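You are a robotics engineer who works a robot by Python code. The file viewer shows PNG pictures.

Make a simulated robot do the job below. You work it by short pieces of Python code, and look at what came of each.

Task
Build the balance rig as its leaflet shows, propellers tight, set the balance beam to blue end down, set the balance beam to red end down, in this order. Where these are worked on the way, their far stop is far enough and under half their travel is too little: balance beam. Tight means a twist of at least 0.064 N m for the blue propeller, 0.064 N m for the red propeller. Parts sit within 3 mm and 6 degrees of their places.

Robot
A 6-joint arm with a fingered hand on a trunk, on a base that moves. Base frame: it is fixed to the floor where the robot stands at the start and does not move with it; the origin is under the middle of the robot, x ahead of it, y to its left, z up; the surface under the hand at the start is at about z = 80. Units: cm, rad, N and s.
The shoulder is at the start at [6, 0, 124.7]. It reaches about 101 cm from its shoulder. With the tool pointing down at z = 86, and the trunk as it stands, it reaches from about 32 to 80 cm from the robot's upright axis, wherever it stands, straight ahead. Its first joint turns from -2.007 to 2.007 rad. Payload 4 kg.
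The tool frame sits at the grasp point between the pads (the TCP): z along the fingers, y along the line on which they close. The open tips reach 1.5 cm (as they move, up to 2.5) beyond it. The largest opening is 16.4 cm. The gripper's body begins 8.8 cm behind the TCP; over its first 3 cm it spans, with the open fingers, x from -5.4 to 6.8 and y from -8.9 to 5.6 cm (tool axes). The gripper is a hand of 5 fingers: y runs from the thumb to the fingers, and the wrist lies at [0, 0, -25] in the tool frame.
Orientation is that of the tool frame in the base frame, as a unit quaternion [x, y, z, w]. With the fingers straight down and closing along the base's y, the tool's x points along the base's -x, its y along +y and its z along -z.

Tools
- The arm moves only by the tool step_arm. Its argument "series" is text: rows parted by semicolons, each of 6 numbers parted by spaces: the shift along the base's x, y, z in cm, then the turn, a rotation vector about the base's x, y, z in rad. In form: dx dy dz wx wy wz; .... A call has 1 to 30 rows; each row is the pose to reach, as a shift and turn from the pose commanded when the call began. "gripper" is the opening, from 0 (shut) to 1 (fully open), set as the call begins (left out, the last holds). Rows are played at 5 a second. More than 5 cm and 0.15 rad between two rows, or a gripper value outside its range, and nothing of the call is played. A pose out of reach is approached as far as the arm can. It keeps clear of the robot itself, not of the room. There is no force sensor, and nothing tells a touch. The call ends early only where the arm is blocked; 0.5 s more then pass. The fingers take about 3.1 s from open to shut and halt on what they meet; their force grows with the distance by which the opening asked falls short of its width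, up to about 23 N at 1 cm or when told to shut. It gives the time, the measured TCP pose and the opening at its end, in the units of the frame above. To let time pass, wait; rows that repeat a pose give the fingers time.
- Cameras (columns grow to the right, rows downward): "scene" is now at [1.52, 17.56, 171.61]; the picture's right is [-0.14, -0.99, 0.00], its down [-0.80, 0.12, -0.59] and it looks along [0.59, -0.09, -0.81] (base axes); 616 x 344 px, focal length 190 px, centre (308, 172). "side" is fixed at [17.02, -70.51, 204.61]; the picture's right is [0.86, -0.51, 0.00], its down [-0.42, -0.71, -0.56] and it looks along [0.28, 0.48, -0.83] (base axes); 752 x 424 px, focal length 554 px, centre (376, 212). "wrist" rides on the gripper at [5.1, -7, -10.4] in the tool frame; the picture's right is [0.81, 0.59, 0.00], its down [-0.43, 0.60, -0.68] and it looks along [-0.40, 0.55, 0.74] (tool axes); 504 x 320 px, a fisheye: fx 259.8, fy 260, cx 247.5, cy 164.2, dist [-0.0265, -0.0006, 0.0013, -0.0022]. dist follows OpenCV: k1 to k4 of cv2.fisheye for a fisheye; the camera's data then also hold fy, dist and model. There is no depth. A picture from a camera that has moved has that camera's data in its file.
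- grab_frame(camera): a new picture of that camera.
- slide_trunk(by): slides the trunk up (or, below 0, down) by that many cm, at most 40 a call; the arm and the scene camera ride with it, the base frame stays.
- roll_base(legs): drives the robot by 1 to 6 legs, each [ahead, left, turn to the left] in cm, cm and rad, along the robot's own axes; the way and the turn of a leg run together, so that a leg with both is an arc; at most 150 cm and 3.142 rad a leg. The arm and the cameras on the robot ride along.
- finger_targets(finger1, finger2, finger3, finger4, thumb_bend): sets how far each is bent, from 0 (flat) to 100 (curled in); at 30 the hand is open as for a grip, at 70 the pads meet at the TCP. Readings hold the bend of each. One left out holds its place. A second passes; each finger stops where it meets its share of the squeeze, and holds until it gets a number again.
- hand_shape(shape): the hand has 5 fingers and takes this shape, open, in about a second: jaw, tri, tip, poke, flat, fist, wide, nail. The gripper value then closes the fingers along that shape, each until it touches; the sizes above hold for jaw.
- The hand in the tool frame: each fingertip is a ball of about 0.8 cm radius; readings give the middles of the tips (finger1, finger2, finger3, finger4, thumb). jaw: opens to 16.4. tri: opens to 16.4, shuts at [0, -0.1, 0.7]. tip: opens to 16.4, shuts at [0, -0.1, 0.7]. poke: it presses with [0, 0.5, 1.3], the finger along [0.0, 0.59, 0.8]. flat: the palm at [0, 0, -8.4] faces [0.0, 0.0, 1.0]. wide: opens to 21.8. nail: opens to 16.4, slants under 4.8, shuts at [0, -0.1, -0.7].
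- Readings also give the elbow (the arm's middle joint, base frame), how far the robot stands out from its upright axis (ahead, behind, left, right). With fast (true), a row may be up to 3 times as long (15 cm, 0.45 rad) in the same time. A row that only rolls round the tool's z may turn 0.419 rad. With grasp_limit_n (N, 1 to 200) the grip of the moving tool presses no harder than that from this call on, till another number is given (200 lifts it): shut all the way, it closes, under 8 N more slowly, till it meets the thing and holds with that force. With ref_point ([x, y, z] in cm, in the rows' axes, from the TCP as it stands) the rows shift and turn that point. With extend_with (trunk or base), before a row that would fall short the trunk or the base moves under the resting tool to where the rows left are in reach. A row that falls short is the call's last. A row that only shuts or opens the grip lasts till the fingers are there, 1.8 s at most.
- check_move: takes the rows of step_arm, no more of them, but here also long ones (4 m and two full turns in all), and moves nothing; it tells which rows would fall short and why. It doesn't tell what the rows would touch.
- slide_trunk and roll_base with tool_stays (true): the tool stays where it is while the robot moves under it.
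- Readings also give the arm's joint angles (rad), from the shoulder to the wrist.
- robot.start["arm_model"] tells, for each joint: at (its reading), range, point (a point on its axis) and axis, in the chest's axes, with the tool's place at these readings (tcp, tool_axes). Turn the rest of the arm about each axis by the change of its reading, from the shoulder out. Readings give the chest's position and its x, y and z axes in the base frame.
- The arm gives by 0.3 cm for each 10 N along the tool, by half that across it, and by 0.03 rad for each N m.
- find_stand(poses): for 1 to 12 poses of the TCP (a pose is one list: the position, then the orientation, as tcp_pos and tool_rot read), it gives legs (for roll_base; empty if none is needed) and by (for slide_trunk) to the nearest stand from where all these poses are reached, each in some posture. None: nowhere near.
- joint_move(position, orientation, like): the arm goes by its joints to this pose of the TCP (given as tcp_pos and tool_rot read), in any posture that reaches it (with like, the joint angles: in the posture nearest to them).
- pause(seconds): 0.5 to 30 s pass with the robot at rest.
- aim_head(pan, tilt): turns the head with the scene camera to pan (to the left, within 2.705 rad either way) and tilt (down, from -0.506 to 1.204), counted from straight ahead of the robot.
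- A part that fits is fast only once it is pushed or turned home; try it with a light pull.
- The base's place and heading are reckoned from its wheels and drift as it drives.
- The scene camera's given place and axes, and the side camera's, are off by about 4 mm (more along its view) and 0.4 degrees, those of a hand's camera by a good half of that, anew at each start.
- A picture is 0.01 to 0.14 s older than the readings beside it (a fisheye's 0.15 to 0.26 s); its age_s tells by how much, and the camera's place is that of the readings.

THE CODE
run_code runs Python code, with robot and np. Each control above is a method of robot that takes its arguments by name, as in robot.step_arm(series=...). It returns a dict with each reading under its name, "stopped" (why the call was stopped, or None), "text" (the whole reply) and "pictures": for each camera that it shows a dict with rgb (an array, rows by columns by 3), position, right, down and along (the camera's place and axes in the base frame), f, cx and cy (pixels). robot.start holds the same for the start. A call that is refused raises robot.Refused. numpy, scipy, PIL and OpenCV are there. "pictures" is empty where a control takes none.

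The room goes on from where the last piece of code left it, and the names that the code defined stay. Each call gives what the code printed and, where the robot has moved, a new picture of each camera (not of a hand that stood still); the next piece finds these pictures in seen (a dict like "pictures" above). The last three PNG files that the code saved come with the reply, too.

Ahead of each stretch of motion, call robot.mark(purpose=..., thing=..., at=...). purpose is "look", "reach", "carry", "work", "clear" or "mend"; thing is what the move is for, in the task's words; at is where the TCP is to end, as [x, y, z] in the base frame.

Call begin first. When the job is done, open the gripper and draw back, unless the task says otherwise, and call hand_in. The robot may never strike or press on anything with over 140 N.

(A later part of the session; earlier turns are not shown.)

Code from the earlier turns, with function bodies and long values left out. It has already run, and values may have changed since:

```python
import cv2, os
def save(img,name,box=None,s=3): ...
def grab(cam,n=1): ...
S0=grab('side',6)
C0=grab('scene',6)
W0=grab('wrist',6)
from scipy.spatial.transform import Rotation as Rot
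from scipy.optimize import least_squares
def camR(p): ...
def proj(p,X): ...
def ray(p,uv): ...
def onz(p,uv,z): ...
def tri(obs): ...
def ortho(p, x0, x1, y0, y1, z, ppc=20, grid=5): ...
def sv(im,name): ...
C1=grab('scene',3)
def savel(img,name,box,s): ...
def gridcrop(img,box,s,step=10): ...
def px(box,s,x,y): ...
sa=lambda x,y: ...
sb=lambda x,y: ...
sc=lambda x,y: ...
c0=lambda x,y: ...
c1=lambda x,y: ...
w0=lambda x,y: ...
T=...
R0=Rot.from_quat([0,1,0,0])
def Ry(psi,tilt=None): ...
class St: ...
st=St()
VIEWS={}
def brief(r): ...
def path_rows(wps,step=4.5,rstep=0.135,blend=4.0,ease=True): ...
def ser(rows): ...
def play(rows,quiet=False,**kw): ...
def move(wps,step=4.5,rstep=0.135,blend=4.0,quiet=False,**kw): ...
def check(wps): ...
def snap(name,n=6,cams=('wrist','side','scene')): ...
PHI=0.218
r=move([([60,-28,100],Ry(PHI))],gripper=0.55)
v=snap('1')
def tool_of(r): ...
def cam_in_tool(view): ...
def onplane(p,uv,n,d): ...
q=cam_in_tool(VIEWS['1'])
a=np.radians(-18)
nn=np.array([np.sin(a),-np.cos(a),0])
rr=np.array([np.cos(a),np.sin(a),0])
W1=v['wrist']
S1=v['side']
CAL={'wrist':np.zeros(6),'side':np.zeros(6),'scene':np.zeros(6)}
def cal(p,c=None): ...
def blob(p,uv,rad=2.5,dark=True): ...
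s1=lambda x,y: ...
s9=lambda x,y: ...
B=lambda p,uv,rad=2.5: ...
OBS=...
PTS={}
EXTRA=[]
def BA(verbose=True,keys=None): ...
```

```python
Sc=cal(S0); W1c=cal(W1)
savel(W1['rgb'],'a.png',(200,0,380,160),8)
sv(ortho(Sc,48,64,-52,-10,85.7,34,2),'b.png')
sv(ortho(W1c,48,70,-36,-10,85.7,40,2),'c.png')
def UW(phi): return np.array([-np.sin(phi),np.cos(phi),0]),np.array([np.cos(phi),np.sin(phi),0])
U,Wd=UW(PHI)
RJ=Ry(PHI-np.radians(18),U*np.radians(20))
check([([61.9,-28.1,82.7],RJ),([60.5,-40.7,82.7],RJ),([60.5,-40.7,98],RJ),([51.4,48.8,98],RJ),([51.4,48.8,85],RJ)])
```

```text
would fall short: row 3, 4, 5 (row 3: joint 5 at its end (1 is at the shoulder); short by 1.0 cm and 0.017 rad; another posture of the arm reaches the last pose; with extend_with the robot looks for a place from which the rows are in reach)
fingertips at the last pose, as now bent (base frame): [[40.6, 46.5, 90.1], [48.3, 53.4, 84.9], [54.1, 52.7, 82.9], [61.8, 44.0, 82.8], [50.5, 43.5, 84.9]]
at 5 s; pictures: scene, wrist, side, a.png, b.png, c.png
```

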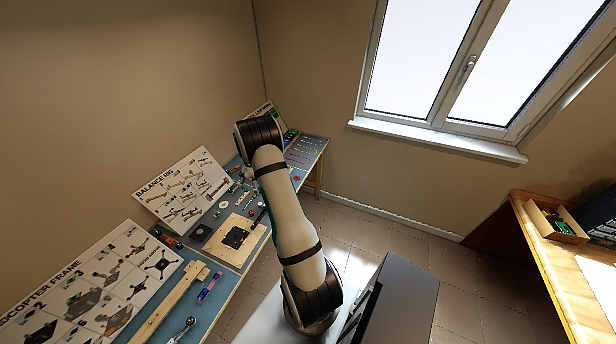

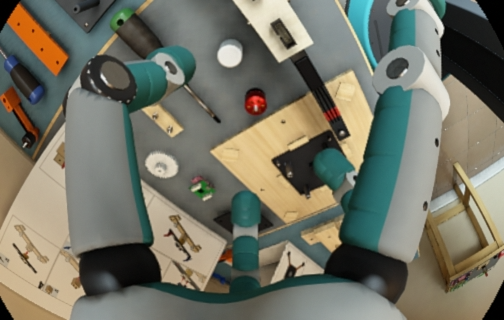

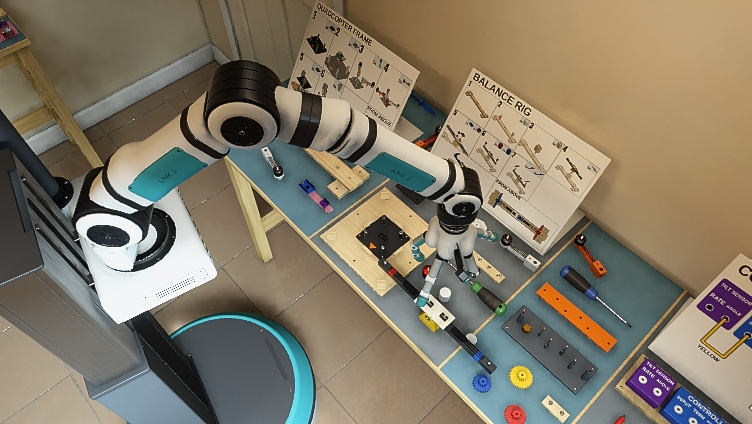

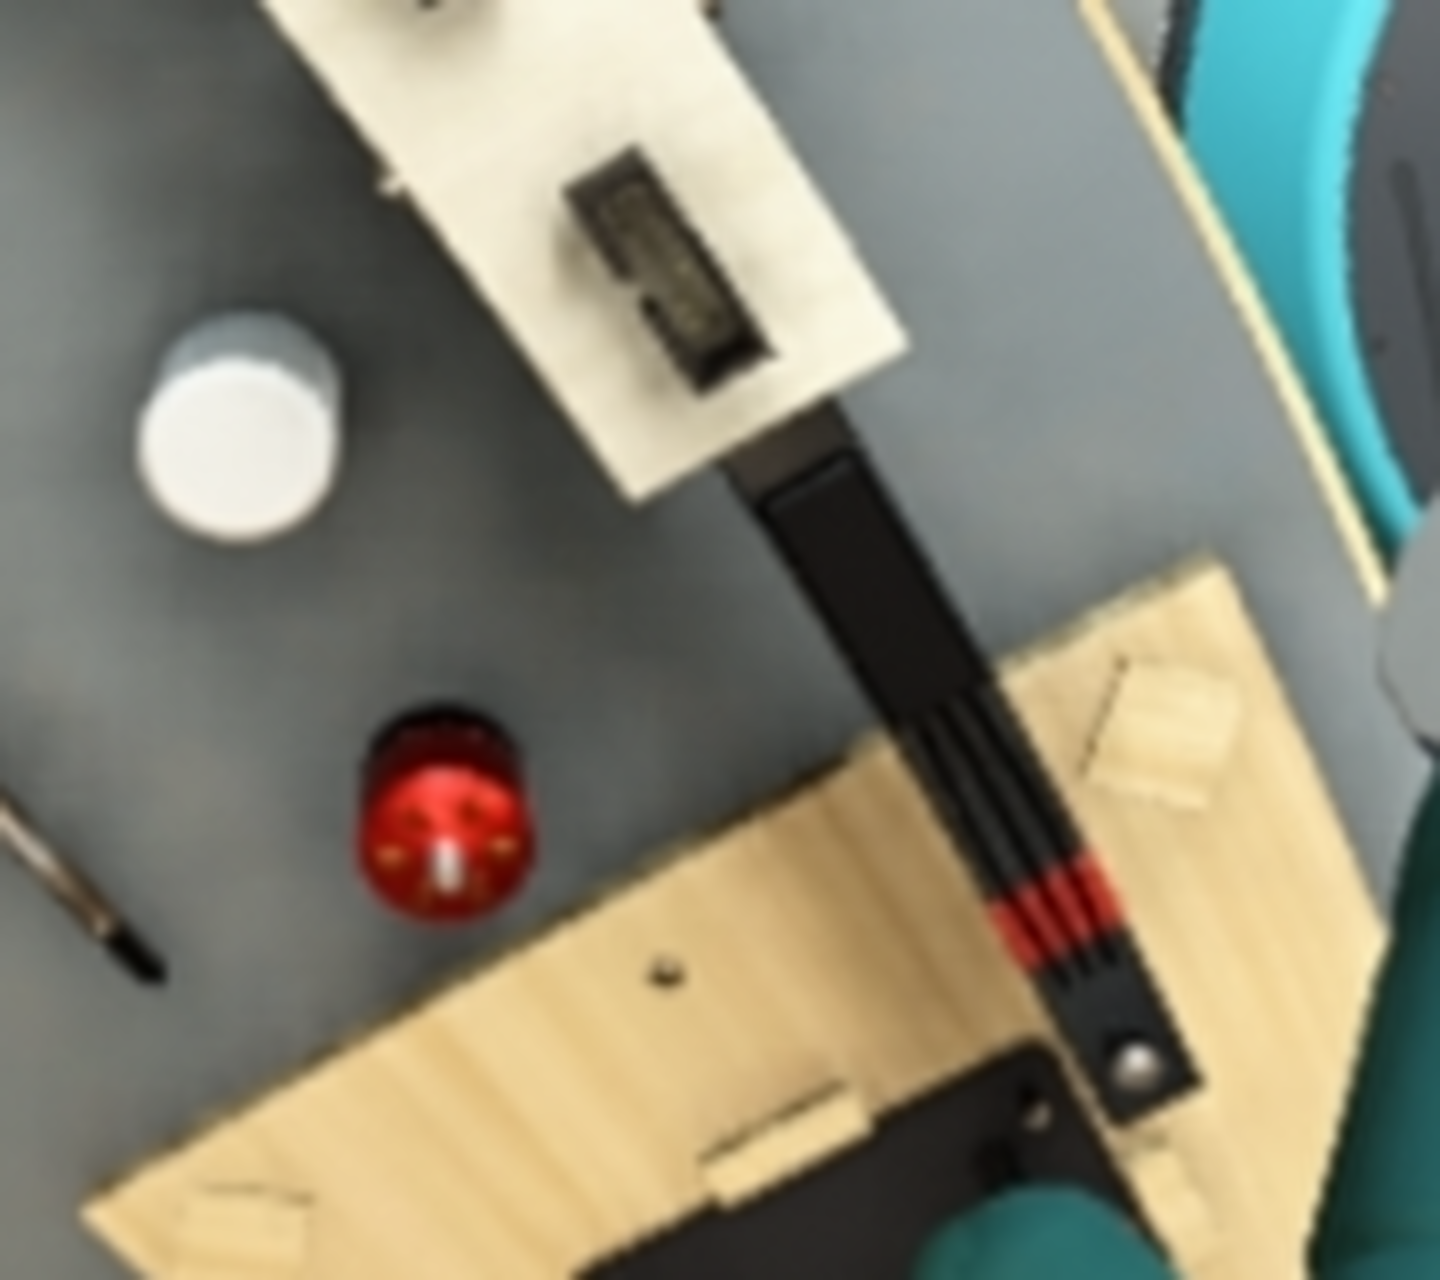

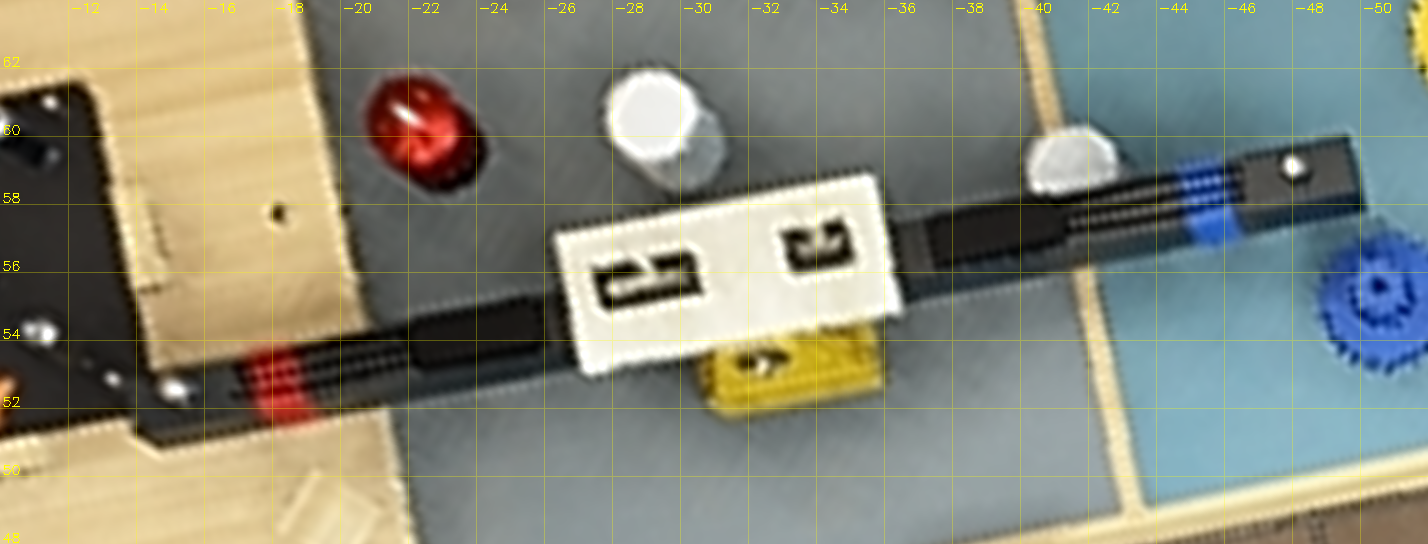

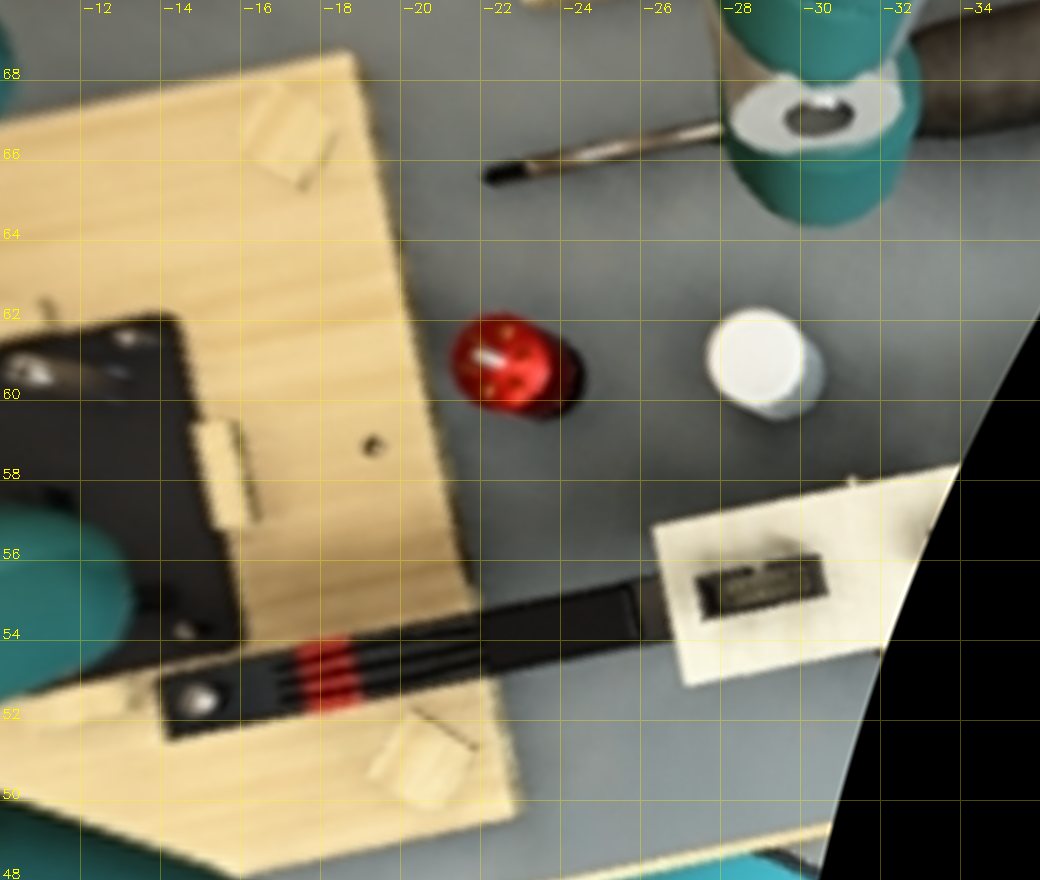

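```python
PHB=0.198
Ub,Wb=UW(PHB); Z=np.array([0,0,1.])
RJ=Ry(PHB-np.radians(18),Ub*np.radians(20))
def tcp_for(C,R,zt=0.7): return np.array(C,float)-R.apply([0,0,zt])
def camtool(view):
    # tool pose implied by the wrist camera's given pose
    p=view['wrist']; M=camR(p); Rt=Rot.from_matrix(M.T@MCT)
    return p['position']-Rt.apply(PCT),Rt
q=cam_in_tool(VIEWS['0']); MCT=camR(q); U_,_,V_=np.linalg.svd(MCT); MCT=U_@V_; PCT=np.array([5.2,-6.97,-10.28])
r=robot.finger_targets(finger1=0,finger2=58,finger3=58,finger4=58,thumb_bend=58); brief(r)
g=tcp_for([61.66,-28.12,81.95],RJ)
r=move([(g-RJ.apply([0,0,5.0]),RJ)],step=3.5)
v=snap('2'); t,Rt=camtool(v); print('camtool err',t-st.p,1000*(Rt*st.R.inv()).as_rotvec())
save(v['wrist']['rgb'],'a.png',None,3)
save(v['side']['rgb'],'b.png',(380,200,540,380),6)
```

```text
t 6.0 tcp [59.73, -27.98, 100.02] rot [-0.108, 0.994, 0.002, -0.001] open 9.54 stopped None
  err [-0.27  0.02  0.02] rot err(mrad) [ 3.76  2.42 -1.55] joints [0.482, 0.747, 0.0, 1.515, 0.003, 0.88, -2.271]
  bend [9.0, 57.0, 57.0, 33.0, 57.0] tips [[10.85, -3.62, -0.91], [2.03, 2.82, 0.75], [-2.04, 2.83, 0.62], [-7.89, -2.56, 0.97], [-0.03, -3.51, 0.66]]
t 7.7 tcp [63.3, -27.54, 87.36] rot [0.059, 0.983, -0.044, -0.169] open 9.54 stopped None
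  err [-0.27  0.2   0.05] rot err(mrad) [-0.55  1.88 -3.71] joints [0.377, 1.286, 0.0, 0.89, -0.195, 1.267, -1.742]
  bend [9.0, 57.0, 57.0, 53.0, 57.0] tips [[10.85, -3.62, -0.91], [2.03, 2.82, 0.75], [-2.04, 2.83, 0.62], [-3.85, -1.27, 1.03], [-0.03, -3.51, 0.66]]
camtool err [-0.16  0.08  0.16] [ 0.31  4.71 -0.62]
at 8 s; pictures: scene, wrist, side, a.png, b.png
```

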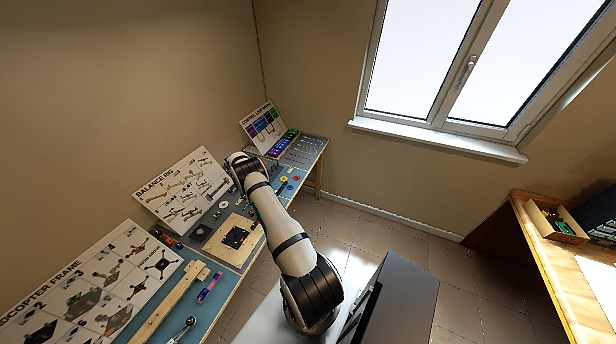

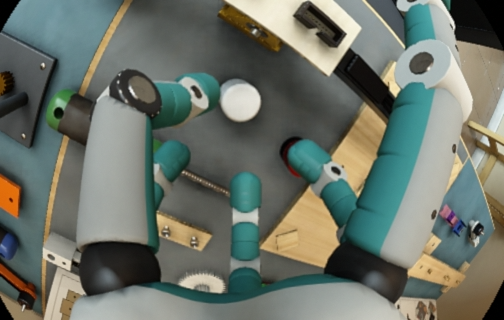

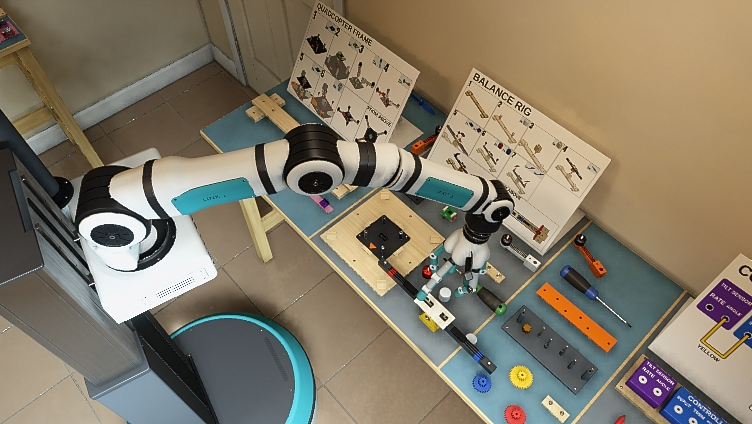

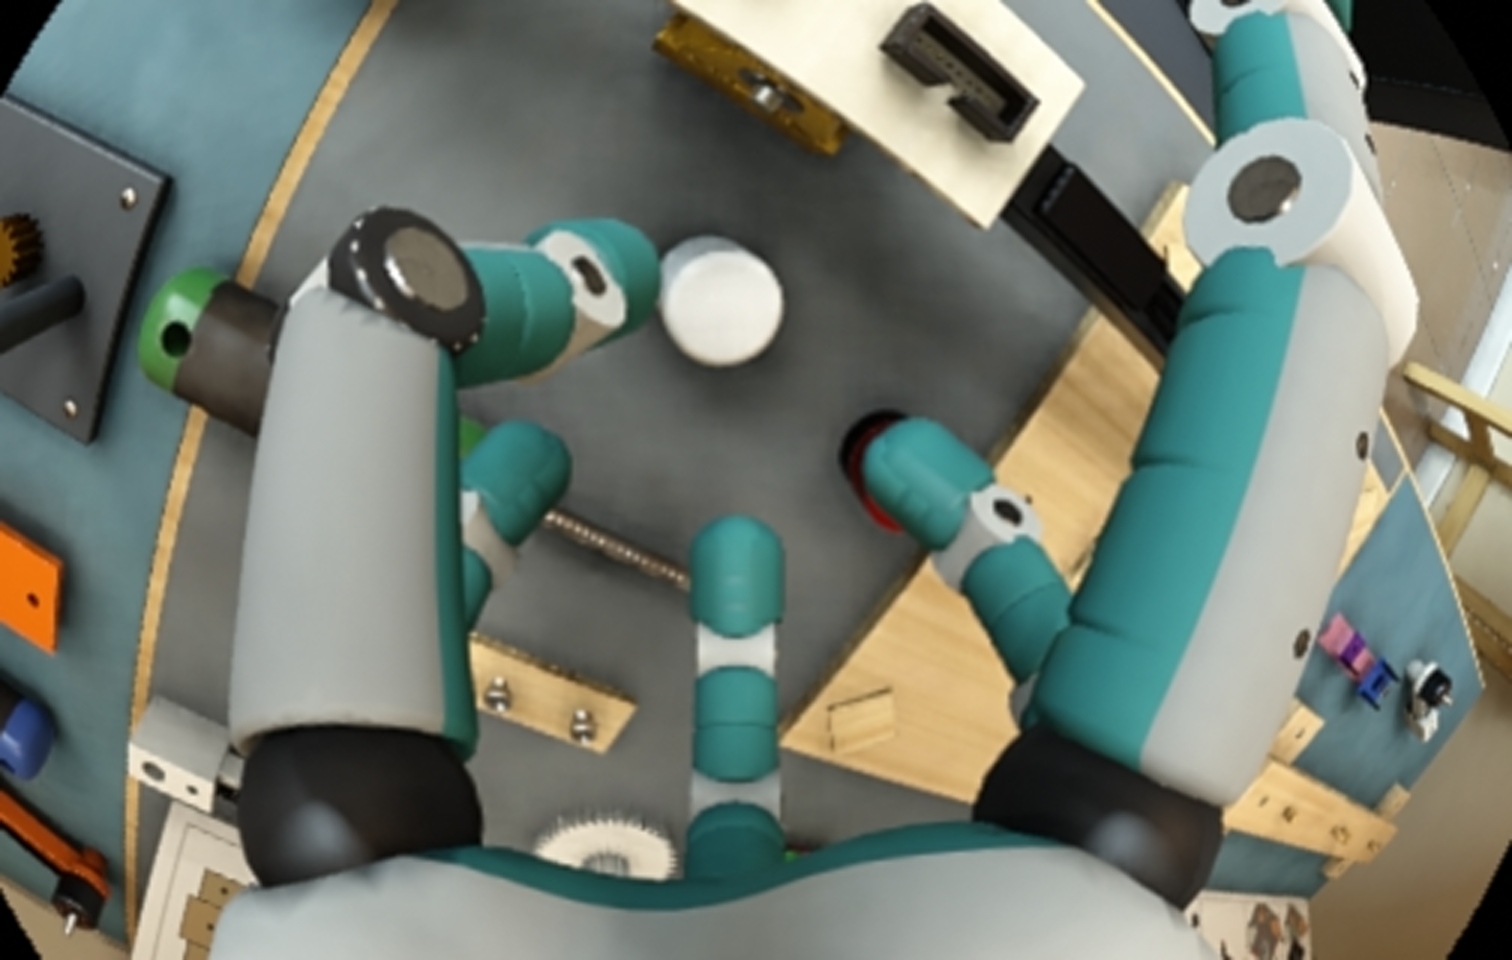

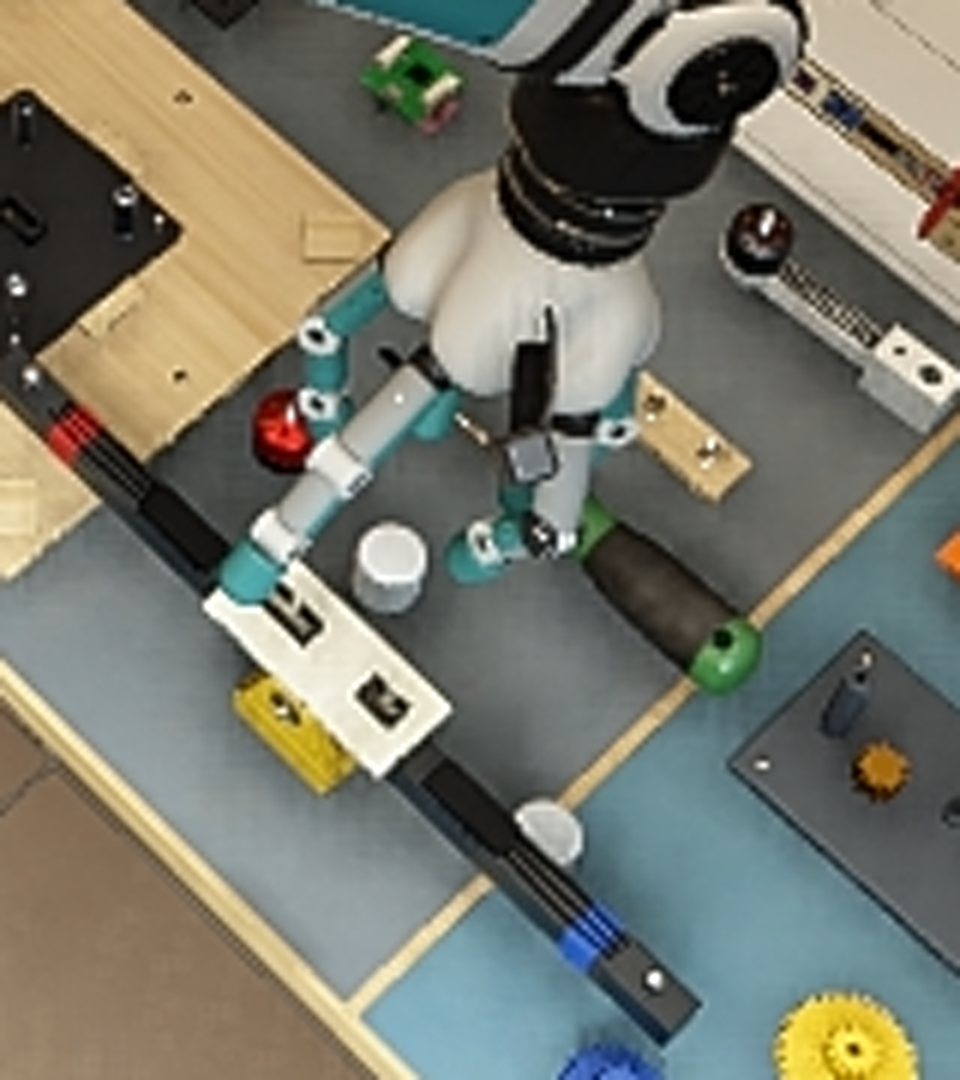

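```python
VC={}   # per-view pose corrections for the wrist
def cal(p,c=None,vc=None):
    c=CAL[p['cam']] if c is None else c
    if p['cam']=='wrist': c=c+(VC.get(p['name'],0) if vc is None else vc)
    q=dict(p); M=camR(p)
    U,_,Vt=np.linalg.svd(M); M=U@Vt
    q['position']=p['position']+c[:3]@M
    M2=Rot.from_rotvec(c[3:]).as_matrix().T@M
    q['right'],q['down'],q['along']=M2
    return q
W0['name']='0'
def BA(verbose=True,keys=None):
    ks=[k for k in (keys or OBS) if len(OBS[k])>1]
    cams={}
    for i,k in enumerate(ks):
        for p,uv in OBS[k]: cams.setdefault(id(p),(p,[],[])); cams[id(p)][1].append(i); cams[id(p)][2].append(uv)
    vn=sorted({p['name'] for p,_,_ in cams.values() if p['cam']=='wrist'}); nv=len(vn); o=18+6*nv
    x0=np.r_[CAL['wrist'],CAL['side'],CAL['scene'],np.concatenate([VC.get(n,np.zeros(6)) for n in vn]),np.concatenate([tri([(cal(p),uv) for p,uv in OBS[k]])[0] for k in ks])]
    pri=np.r_[[.25]*3,[.005]*3,[.45]*3,[.007]*3,[.45]*3,[.007]*3,np.tile(np.r_[[.07]*3,[.002]*3],nv)]
    def f(x):
        C={'wrist':x[:6],'side':x[6:12],'scene':x[12:18]}; X=x[o:].reshape(-1,3); V=dict(zip(vn,x[18:o].reshape(-1,6)))
        res=[x[:o]/pri]
        for p,ii,uv in cams.values(): res.append((proj(cal(p,C[p['cam']],V.get(p.get('name'))),X[ii])-np.array(uv)).ravel()/0.4)
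        for p,Xk,uv,sg in EXTRA: res.append((proj(cal(p,C[p['cam']],np.zeros(6)),Xk)-uv).ravel()/sg)
        return np.concatenate(res)
    s=least_squares(f,x0,loss='soft_l1',x_scale=np.r_[pri,np.ones(len(x0)-o)])
    x=s.x; CAL['wrist'],CAL['side'],CAL['scene']=x[:6],x[6:12],x[12:18]
    sd=np.sqrt(np.diag(np.linalg.inv(s.jac.T@s.jac)))
    for j,c in enumerate(CAL): print(c,CAL[c][:3],CAL[c][3:]*1000,'sd',sd[6*j:6*j+3],sd[6*j+3:6*j+6]*1000)
    for j,n in enumerate(vn):
        VC[n]=x[18+6*j:24+6*j]
        if j>=nv-4 or verbose is True: print(' view',n,VC[n][:3],VC[n][3:]*1000)
    for i,k in enumerate(ks):
        PTS[k]=x[o+3*i:o+3+3*i]
        if verbose is True or (verbose and k in verbose): print(k,PTS[k],'res',[round(float(np.linalg.norm(proj(cal(p),PTS[k])[0]-uv)),1) for p,uv in OBS[k]])
W2=VIEWS['2']['wrist']
OBS['o4'].pop(0)
OBS['ghole'].append(B(W2,w0(176,339),6))
OBS['o1'].append(B(W2,w0(33,600),3))
OBS['plate c1'].append((W2,w0(987,228))); OBS['plate c2'].append((W2,w0(1085,84)))
OBS['qplate corner'].append((W2,w0(780,746)))
OBS['stop1 top'].append((W2,w0(723,307)))
OBS['gscrew']=[(W1,w0(260,74)),(W2,w0(70,408)),(S0,sb(828,709))]
OBS['gcorner']=[(W1,w0(266,97)),(W2,w0(90,441)),(S0,sb(806,710))]
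OBS['fRm'].append(B(W2,w0(1264,801),2.5)); OBS['fRf'].append(B(W2,w0(1299,737),2.5))
BA(['stop1 top','plate c1','plate c2','fRm','fRf','ghole','o1','gscrew','gcorner','qplate corner','stop2 top'])
def toolcam(p):
    q=dict(p); q['position']=PCT.copy(); q['right'],q['down'],q['along']=MCT; return q
def draw_pts(im,uv,s,col,box=(0,0),rad=1):
    for u,vv in np.atleast_2d(uv):
        if np.isfinite(u) and abs(u)<5000 and abs(vv)<5000: cv2.circle(im,(int(round((u-box[0]+0.5)*s)),int(round((vv-box[1]+0.5)*s))),rad,col,-1)
def sphere_sil(q,c,rad,n=48):
    d=np.array(c)-q['position']; L=np.linalg.norm(d); d/=L; a=np.cross(d,[0.3,0.5,0.8]); a/=np.linalg.norm(a); b=np.cross(d,a)
    t=np.linspace(0,2*np.pi,n,endpoint=False); rr=rad*np.sqrt(1-(rad/L)**2)
    return proj(q,np.array(c)-d*rad**2/L+rr*(np.outer(np.cos(t),a)+np.outer(np.sin(t),b)))
def circle(c,rad,n=60,R=None):
    t=np.linspace(0,2*np.pi,n,endpoint=False); X=np.c_[rad*np.cos(t),rad*np.sin(t),0*t]
    return np.array(c)+(X if R is None else R.apply(X))
def zoom(p,box,s): return cv2.resize(p['rgb'][box[1]:box[3],box[0]:box[2]],None,fx=s,fy=s,interpolation=cv2.INTER_CUBIC).copy()
box=(140,50,360,240); s=6; im=zoom(W2,box,s)
qt=cal(toolcam(W2),vc=np.zeros(6))
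for tp in VIEWS['2']['r']['fingertips']: draw_pts(im,sphere_sil(qt,tp,0.8),s,(255,255,0),box)
draw_pts(im,proj(cal(W2),circle(PTS['stop1 top'],1.35)),s,(255,0,0),box)
draw_pts(im,proj(cal(W2),circle([*PTS['stop1 top'][:2],80],1.35)),s,(255,0,255),box)
sv(im,'a.png')
```

```text
wrist [ 0.2   0.03 -0.24] [-3.1  -0.27  1.91] sd [0.21 0.18 0.25] [3.62 2.99 2.88]
side [ 0.02 -0.35  0.18] [-2.32  3.66  4.04] sd [0.37 0.46 0.36] [3.4  2.85 2.81]
scene [ 0.42 -0.    0.13] [-6.02  3.64  2.04] sd [0.38 0.38 0.25] [3.54 3.74 2.56]
 view 0 [ 0.01  0.   -0.07] [-0.87  0.53 -0.78]
 view 1 [-0.01 -0.05  0.02] [ 0.69 -0.05  0.37]
 view 2 [0.01 0.04 0.02] [-0.27 -0.53  0.69]
o1 [ 83.55 -39.72  81.15] res [0.1, 0.5, 0.1, 0.3]
ghole [ 70.66 -38.01  82.87] res [0.5, 0.3, 0.6, 0.4]
fRm [58.81 13.83 82.87] res [0.0, 0.2, 0.1, 0.1, 0.2]
fRf [54.53 13.53 81.47] res [0.1, 0.3, 0.5, 0.2, 0.1]
plate c1 [ 56.85 -26.65  86.28] res [0.5, 0.2, 0.1]
plate c2 [ 52.94 -27.35  86.14] res [0.1, 0.1, 0.0]
qplate corner [ 71.27 -15.38  80.69] res [0.4, 0.4, 0.4, 0.1, 0.0]
stop1 top [ 61.73 -28.21  82.67] res [0.1, 0.1, 0.2, 0.0]
stop2 top [ 60.15 -40.83  82.79] res [0.0, 0.1]
gscrew [ 75.64 -40.74  81.25] res [0.5, 0.2, 23.9]
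gcorner [ 76.21 -39.72  81.03] res [0.4, 0.4, 30.0]
at 8 s; pictures: a.png
```

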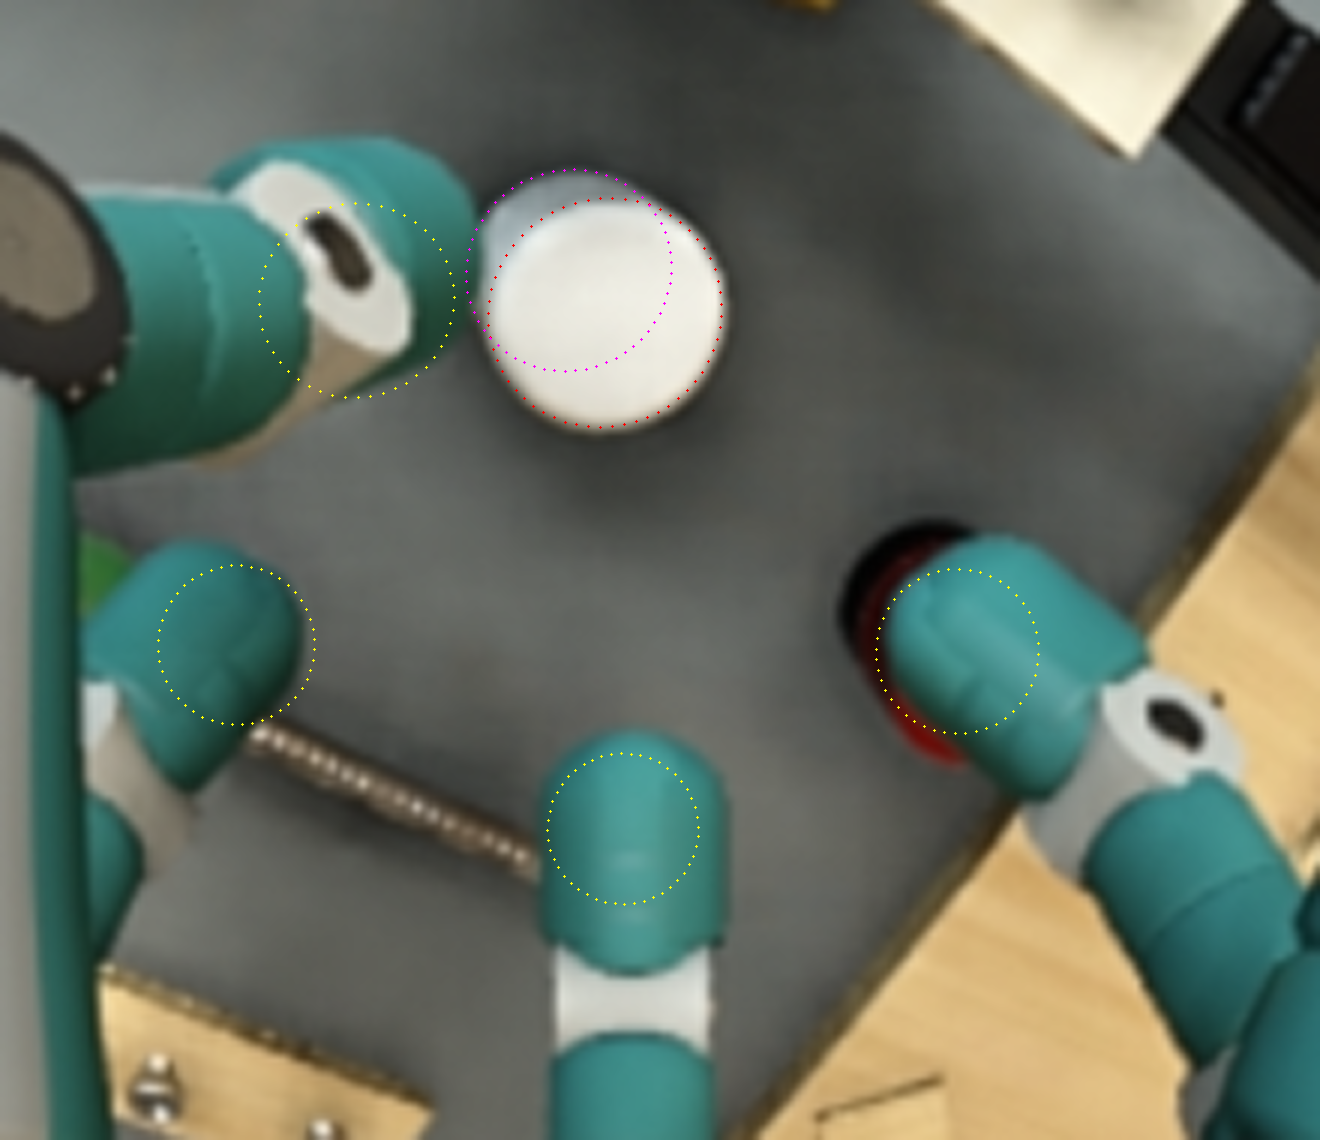

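```python
OBS['gscrew'].pop(); OBS['gcorner'].pop()
OFF=np.array([-0.2,0.1,0.08])
r=robot.finger_targets(finger2=59.5,finger3=59.5,finger4=61,thumb_bend=59.5); brief(r)
g=tcp_for([61.73,-28.21,81.85],RJ)-OFF
r=move([(g,RJ)],step=1.5)
v=snap('3'); t,Rt=camtool(v); print('camtool err',t-st.p,1000*(Rt*st.R.inv()).as_rotvec())
save(v['wrist']['rgb'],'a.png',None,3)
save(v['side']['rgb'],'b.png',(380,200,540,380),6)
```

```text
t 8.6 tcp [63.32, -27.55, 87.37] rot [0.059, 0.983, -0.044, -0.168] open 9.55 stopped None
  err [-0.25  0.19  0.06] rot err(mrad) [-0.66 -0.08 -3.62] joints [0.377, 1.285, 0.0, 0.892, -0.195, 1.265, -1.742]
  bend [9.0, 59.0, 59.0, 61.0, 59.0] tips [[10.85, -3.62, -0.91], [1.78, 2.44, 0.68], [-1.73, 2.45, 0.66], [-2.46, -0.79, 0.59], [0.01, -2.98, 0.68]]
t 10.1 tcp [62.33, -28.25, 83.7] rot [0.061, 0.983, -0.058, -0.165] open 9.54 stopped None
  err [0.17 0.01 1.27] rot err(mrad) [-29.2   -4.55  -2.58] joints [0.384, 1.344, 0.0, 0.883, -0.227, 1.206, -1.719]
  bend [9.0, 59.0, 59.0, 61.0, 59.0] tips [[10.85, -3.62, -0.91], [1.78, 2.44, 0.68], [-1.73, 2.45, 0.66], [-2.46, -0.79, 0.59], [0.02, -2.76, 0.5]]
camtool err [0.26 0.04 1.43] [-27.17  -2.64  -0.9 ]
at 10 s; pictures: scene, wrist, side, a.png, b.png
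```

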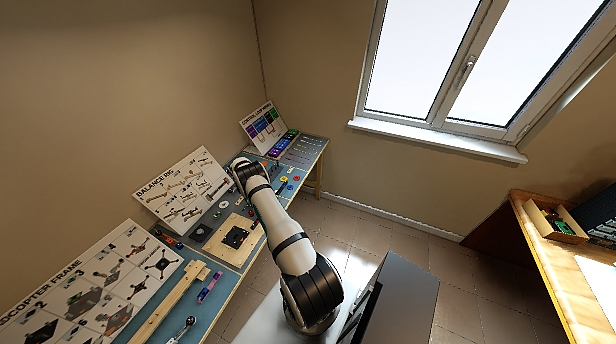

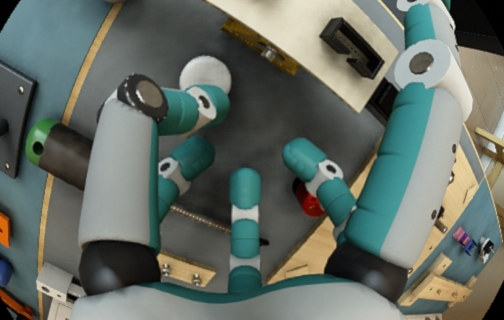

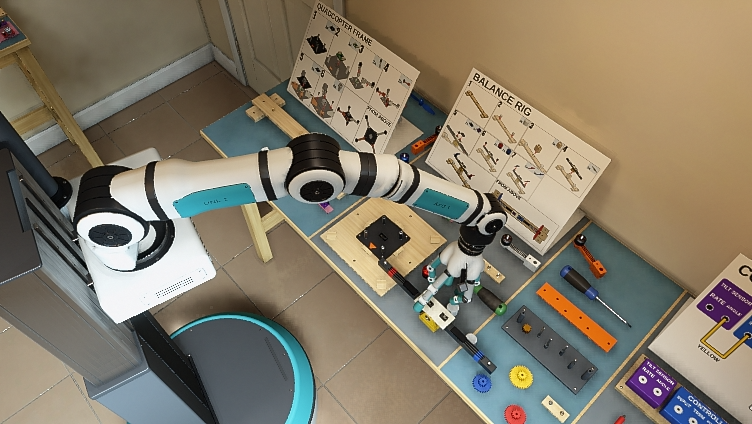

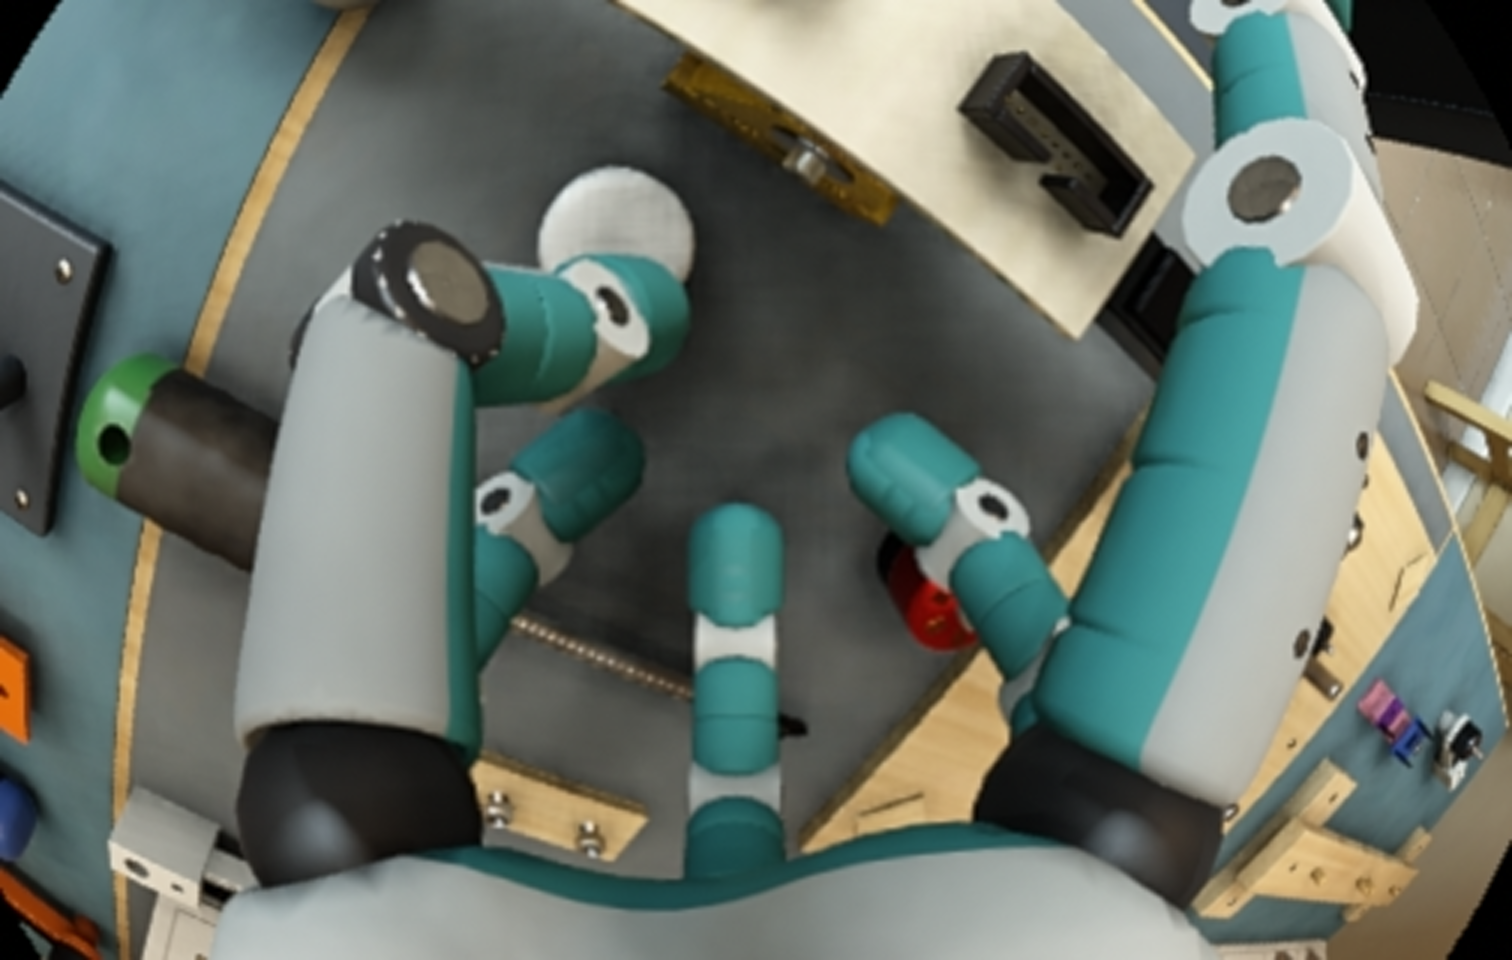

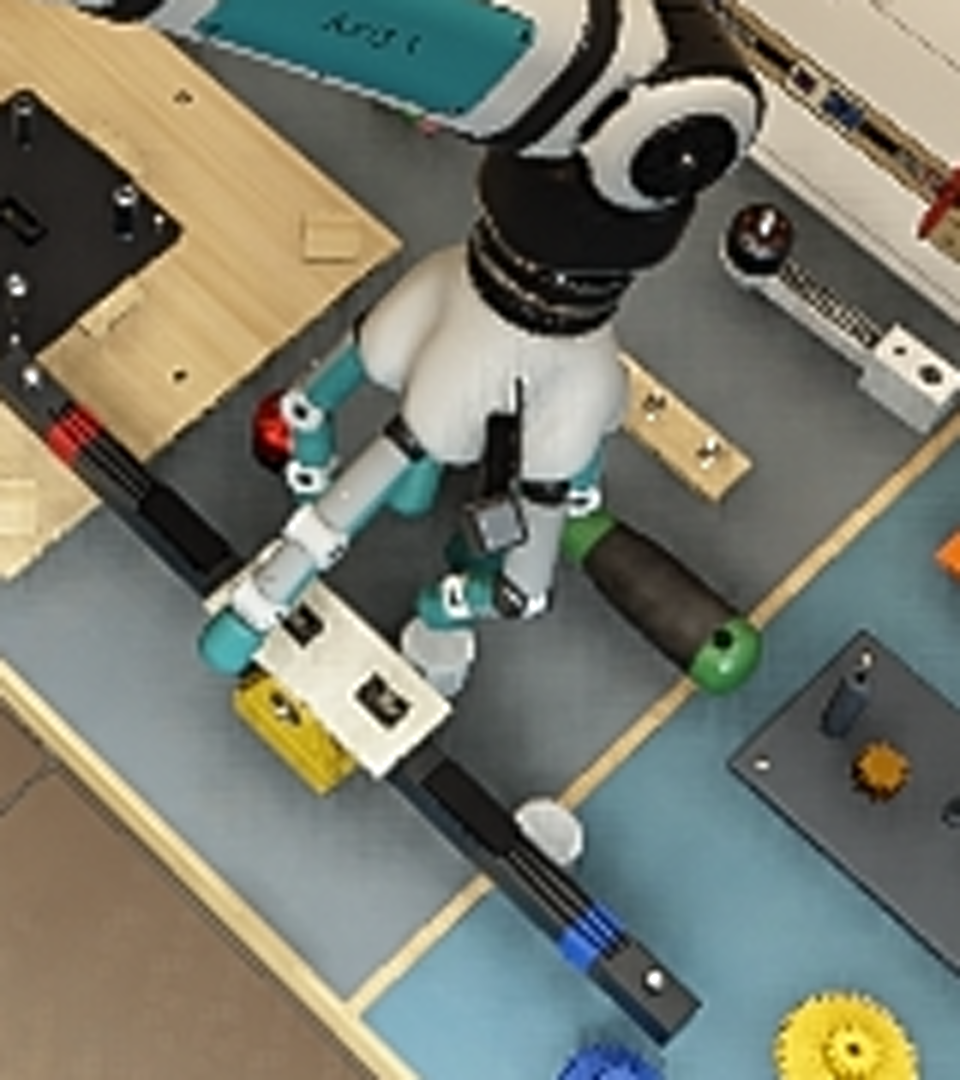

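```python
W3=VIEWS['3']['wrist']; S3=VIEWS['3']['side']
print(onz(cal(W3),w0(616,243),82.67), onz(cal(S3),px((380,200),6,438,645),82.67))
t,Rt=tool_of(VIEWS['3']['r']); print(t+Rt.apply(VIEWS['3']['r']['fingertips']))
box=(140,0,400,200); s=5; im=zoom(W3,box,s)
c=onz(cal(W3),w0(616,243),82.67)
draw_pts(im,proj(cal(W3),circle(c,1.38)),s,(255,0,0),box)
draw_pts(im,proj(cal(W3),[PTS['plate c1'],PTS['plate c2']]),s,(255,0,0),box,3)
sv(im,'a.png')
d=np.abs(S3['rgb'].astype(int)-S0['rgb']).sum(2)
sv(np.hstack([zoom(S0,(400,250,500,380),7),zoom(S3,(400,250,500,380),7)]),'b.png')
```

```text
[ 61.07 -32.09  82.67] [ 61.05 -32.41  82.67]
[[ 52.09 -30.23  88.48]
 [ 60.68 -25.66  83.3 ]
 [ 63.98 -26.14  82.2 ]
 [ 64.36 -29.43  82.47]
 [ 61.87 -31.02  83.61]]
at 10 s; pictures: a.png, b.png
```

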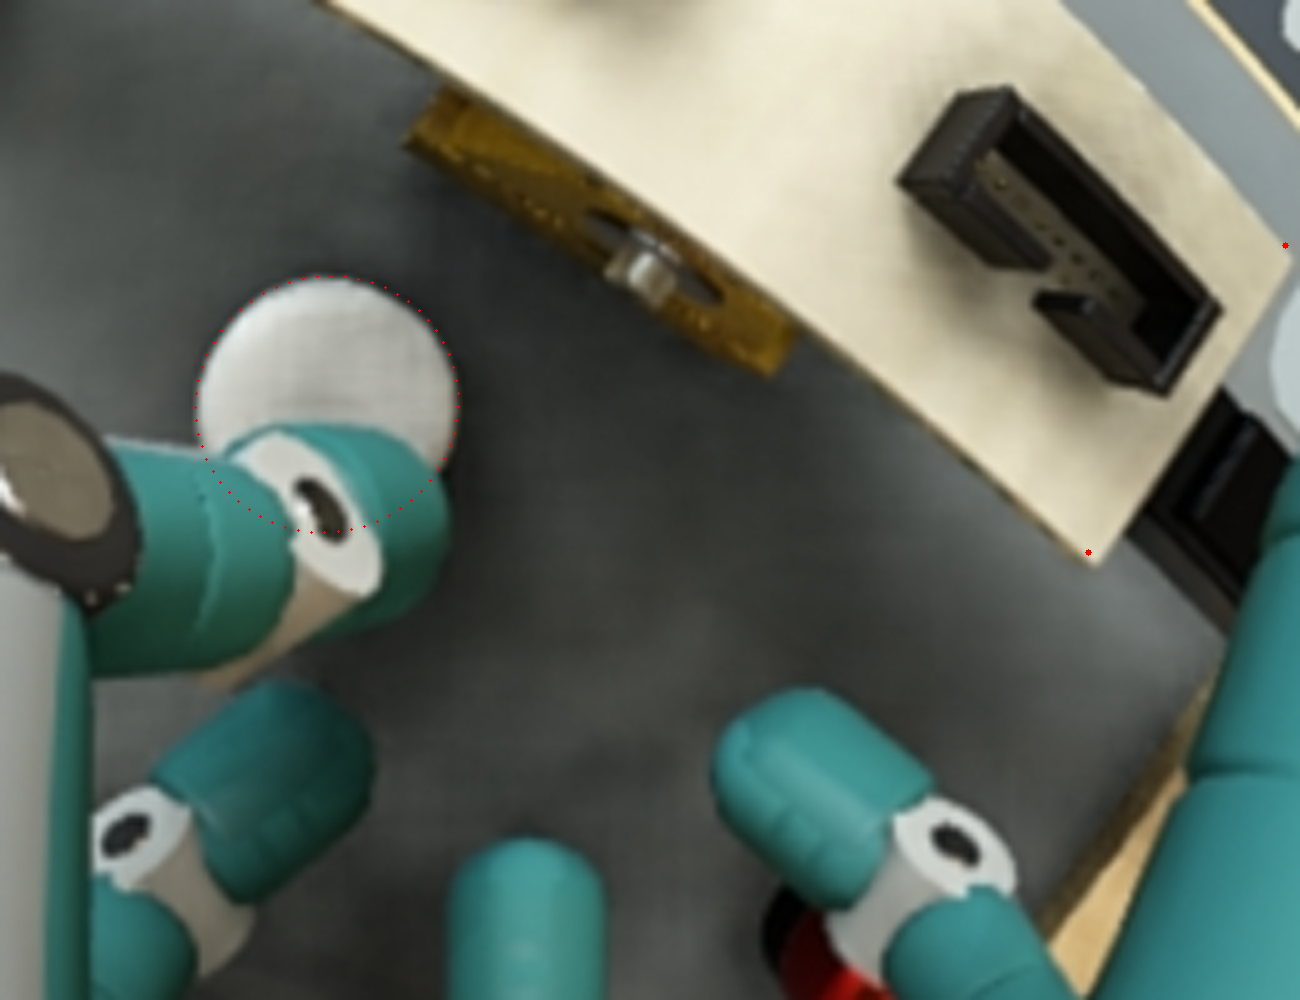

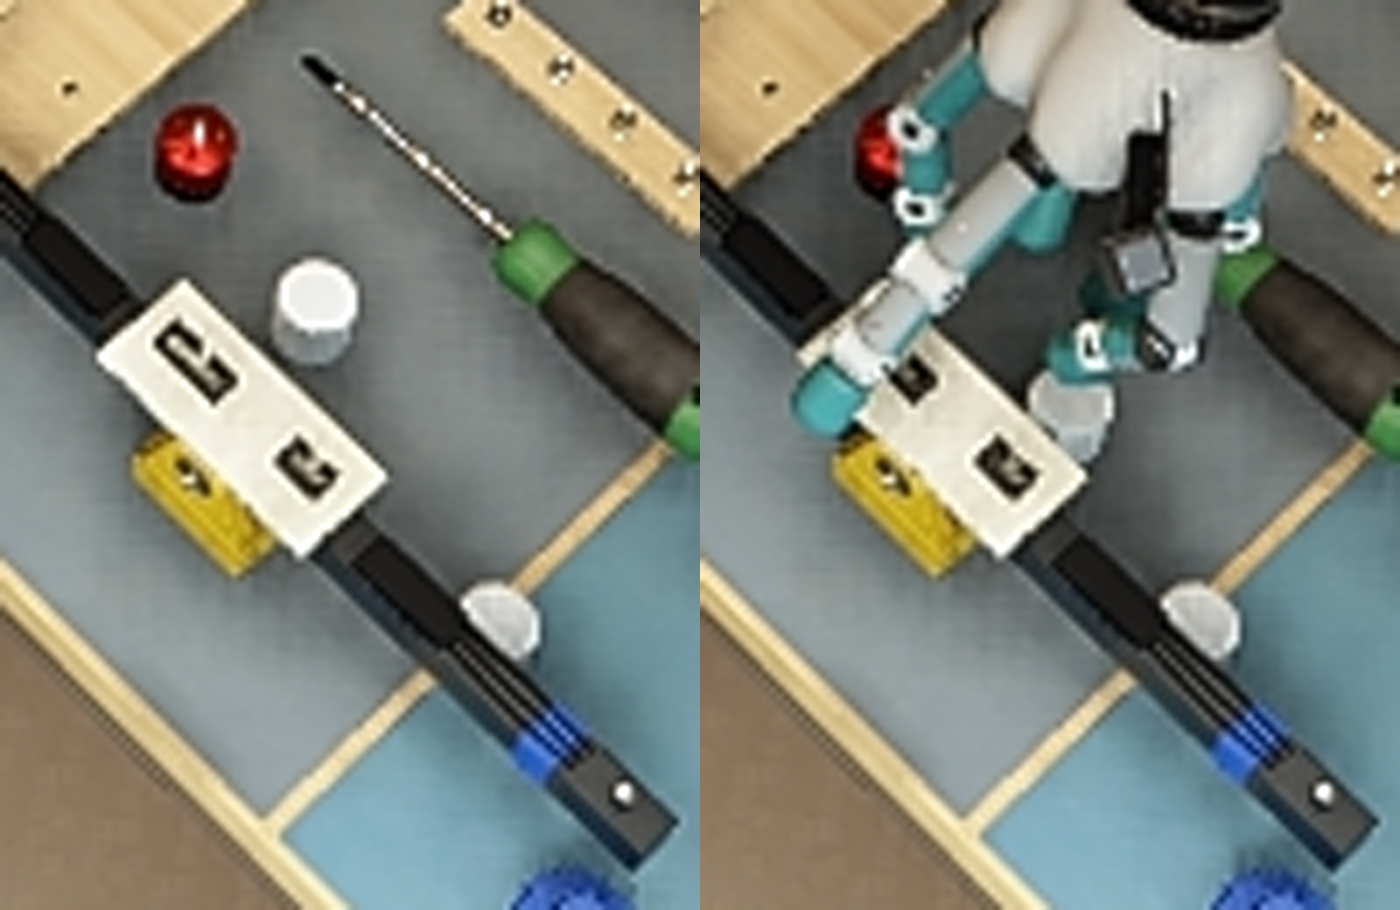

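```python
g=tcp_for([61.07,-32.15,81.85],RJ)-OFF
robot.mark(purpose="mend",thing="first stop",at=list(np.round(g,1)))
up=-RJ.apply([0,0,1.])
r=move([(st.p+up*4.2,RJ),(g+up*4.0,RJ)],step=2.0,blend=1.2)
v=snap('4'); t,Rt=camtool(v); print('camtool err',t-st.p,1000*(Rt*st.R.inv()).as_rotvec())
W4=v['wrist']; box=(120,20,400,220); s=5; im=zoom(W4,box,s)
draw_pts(im,proj(cal(W4),circle([61.07,-32.15,82.67],1.38)),s,(255,0,0),box)
draw_pts(im,proj(cal(W4),[PTS['plate c1'],PTS['plate c2']]),s,(255,0,0),box,3)
sv(im,'a.png')
```

```text
t 11.4 tcp [62.6, -32.02, 86.25] rot [0.059, 0.983, -0.043, -0.169] open 9.55 stopped None
  err [-0.25 -0.09  0.06] rot err(mrad) [ 1.42  1.77 -4.04] joints [0.438, 1.356, 0.0, 0.78, -0.211, 1.295, -1.803]
  bend [9.0, 59.0, 59.0, 61.0, 59.0] tips [[10.85, -3.62, -0.91], [1.78, 2.44, 0.68], [-1.73, 2.45, 0.66], [-2.46, -0.79, 0.59], [0.05, -3.1, 0.77]]
camtool err [-0.12 -0.08  0.18] [ 1.03  2.52 -1.66]
at 11 s; pictures: scene, wrist, side, a.png
```

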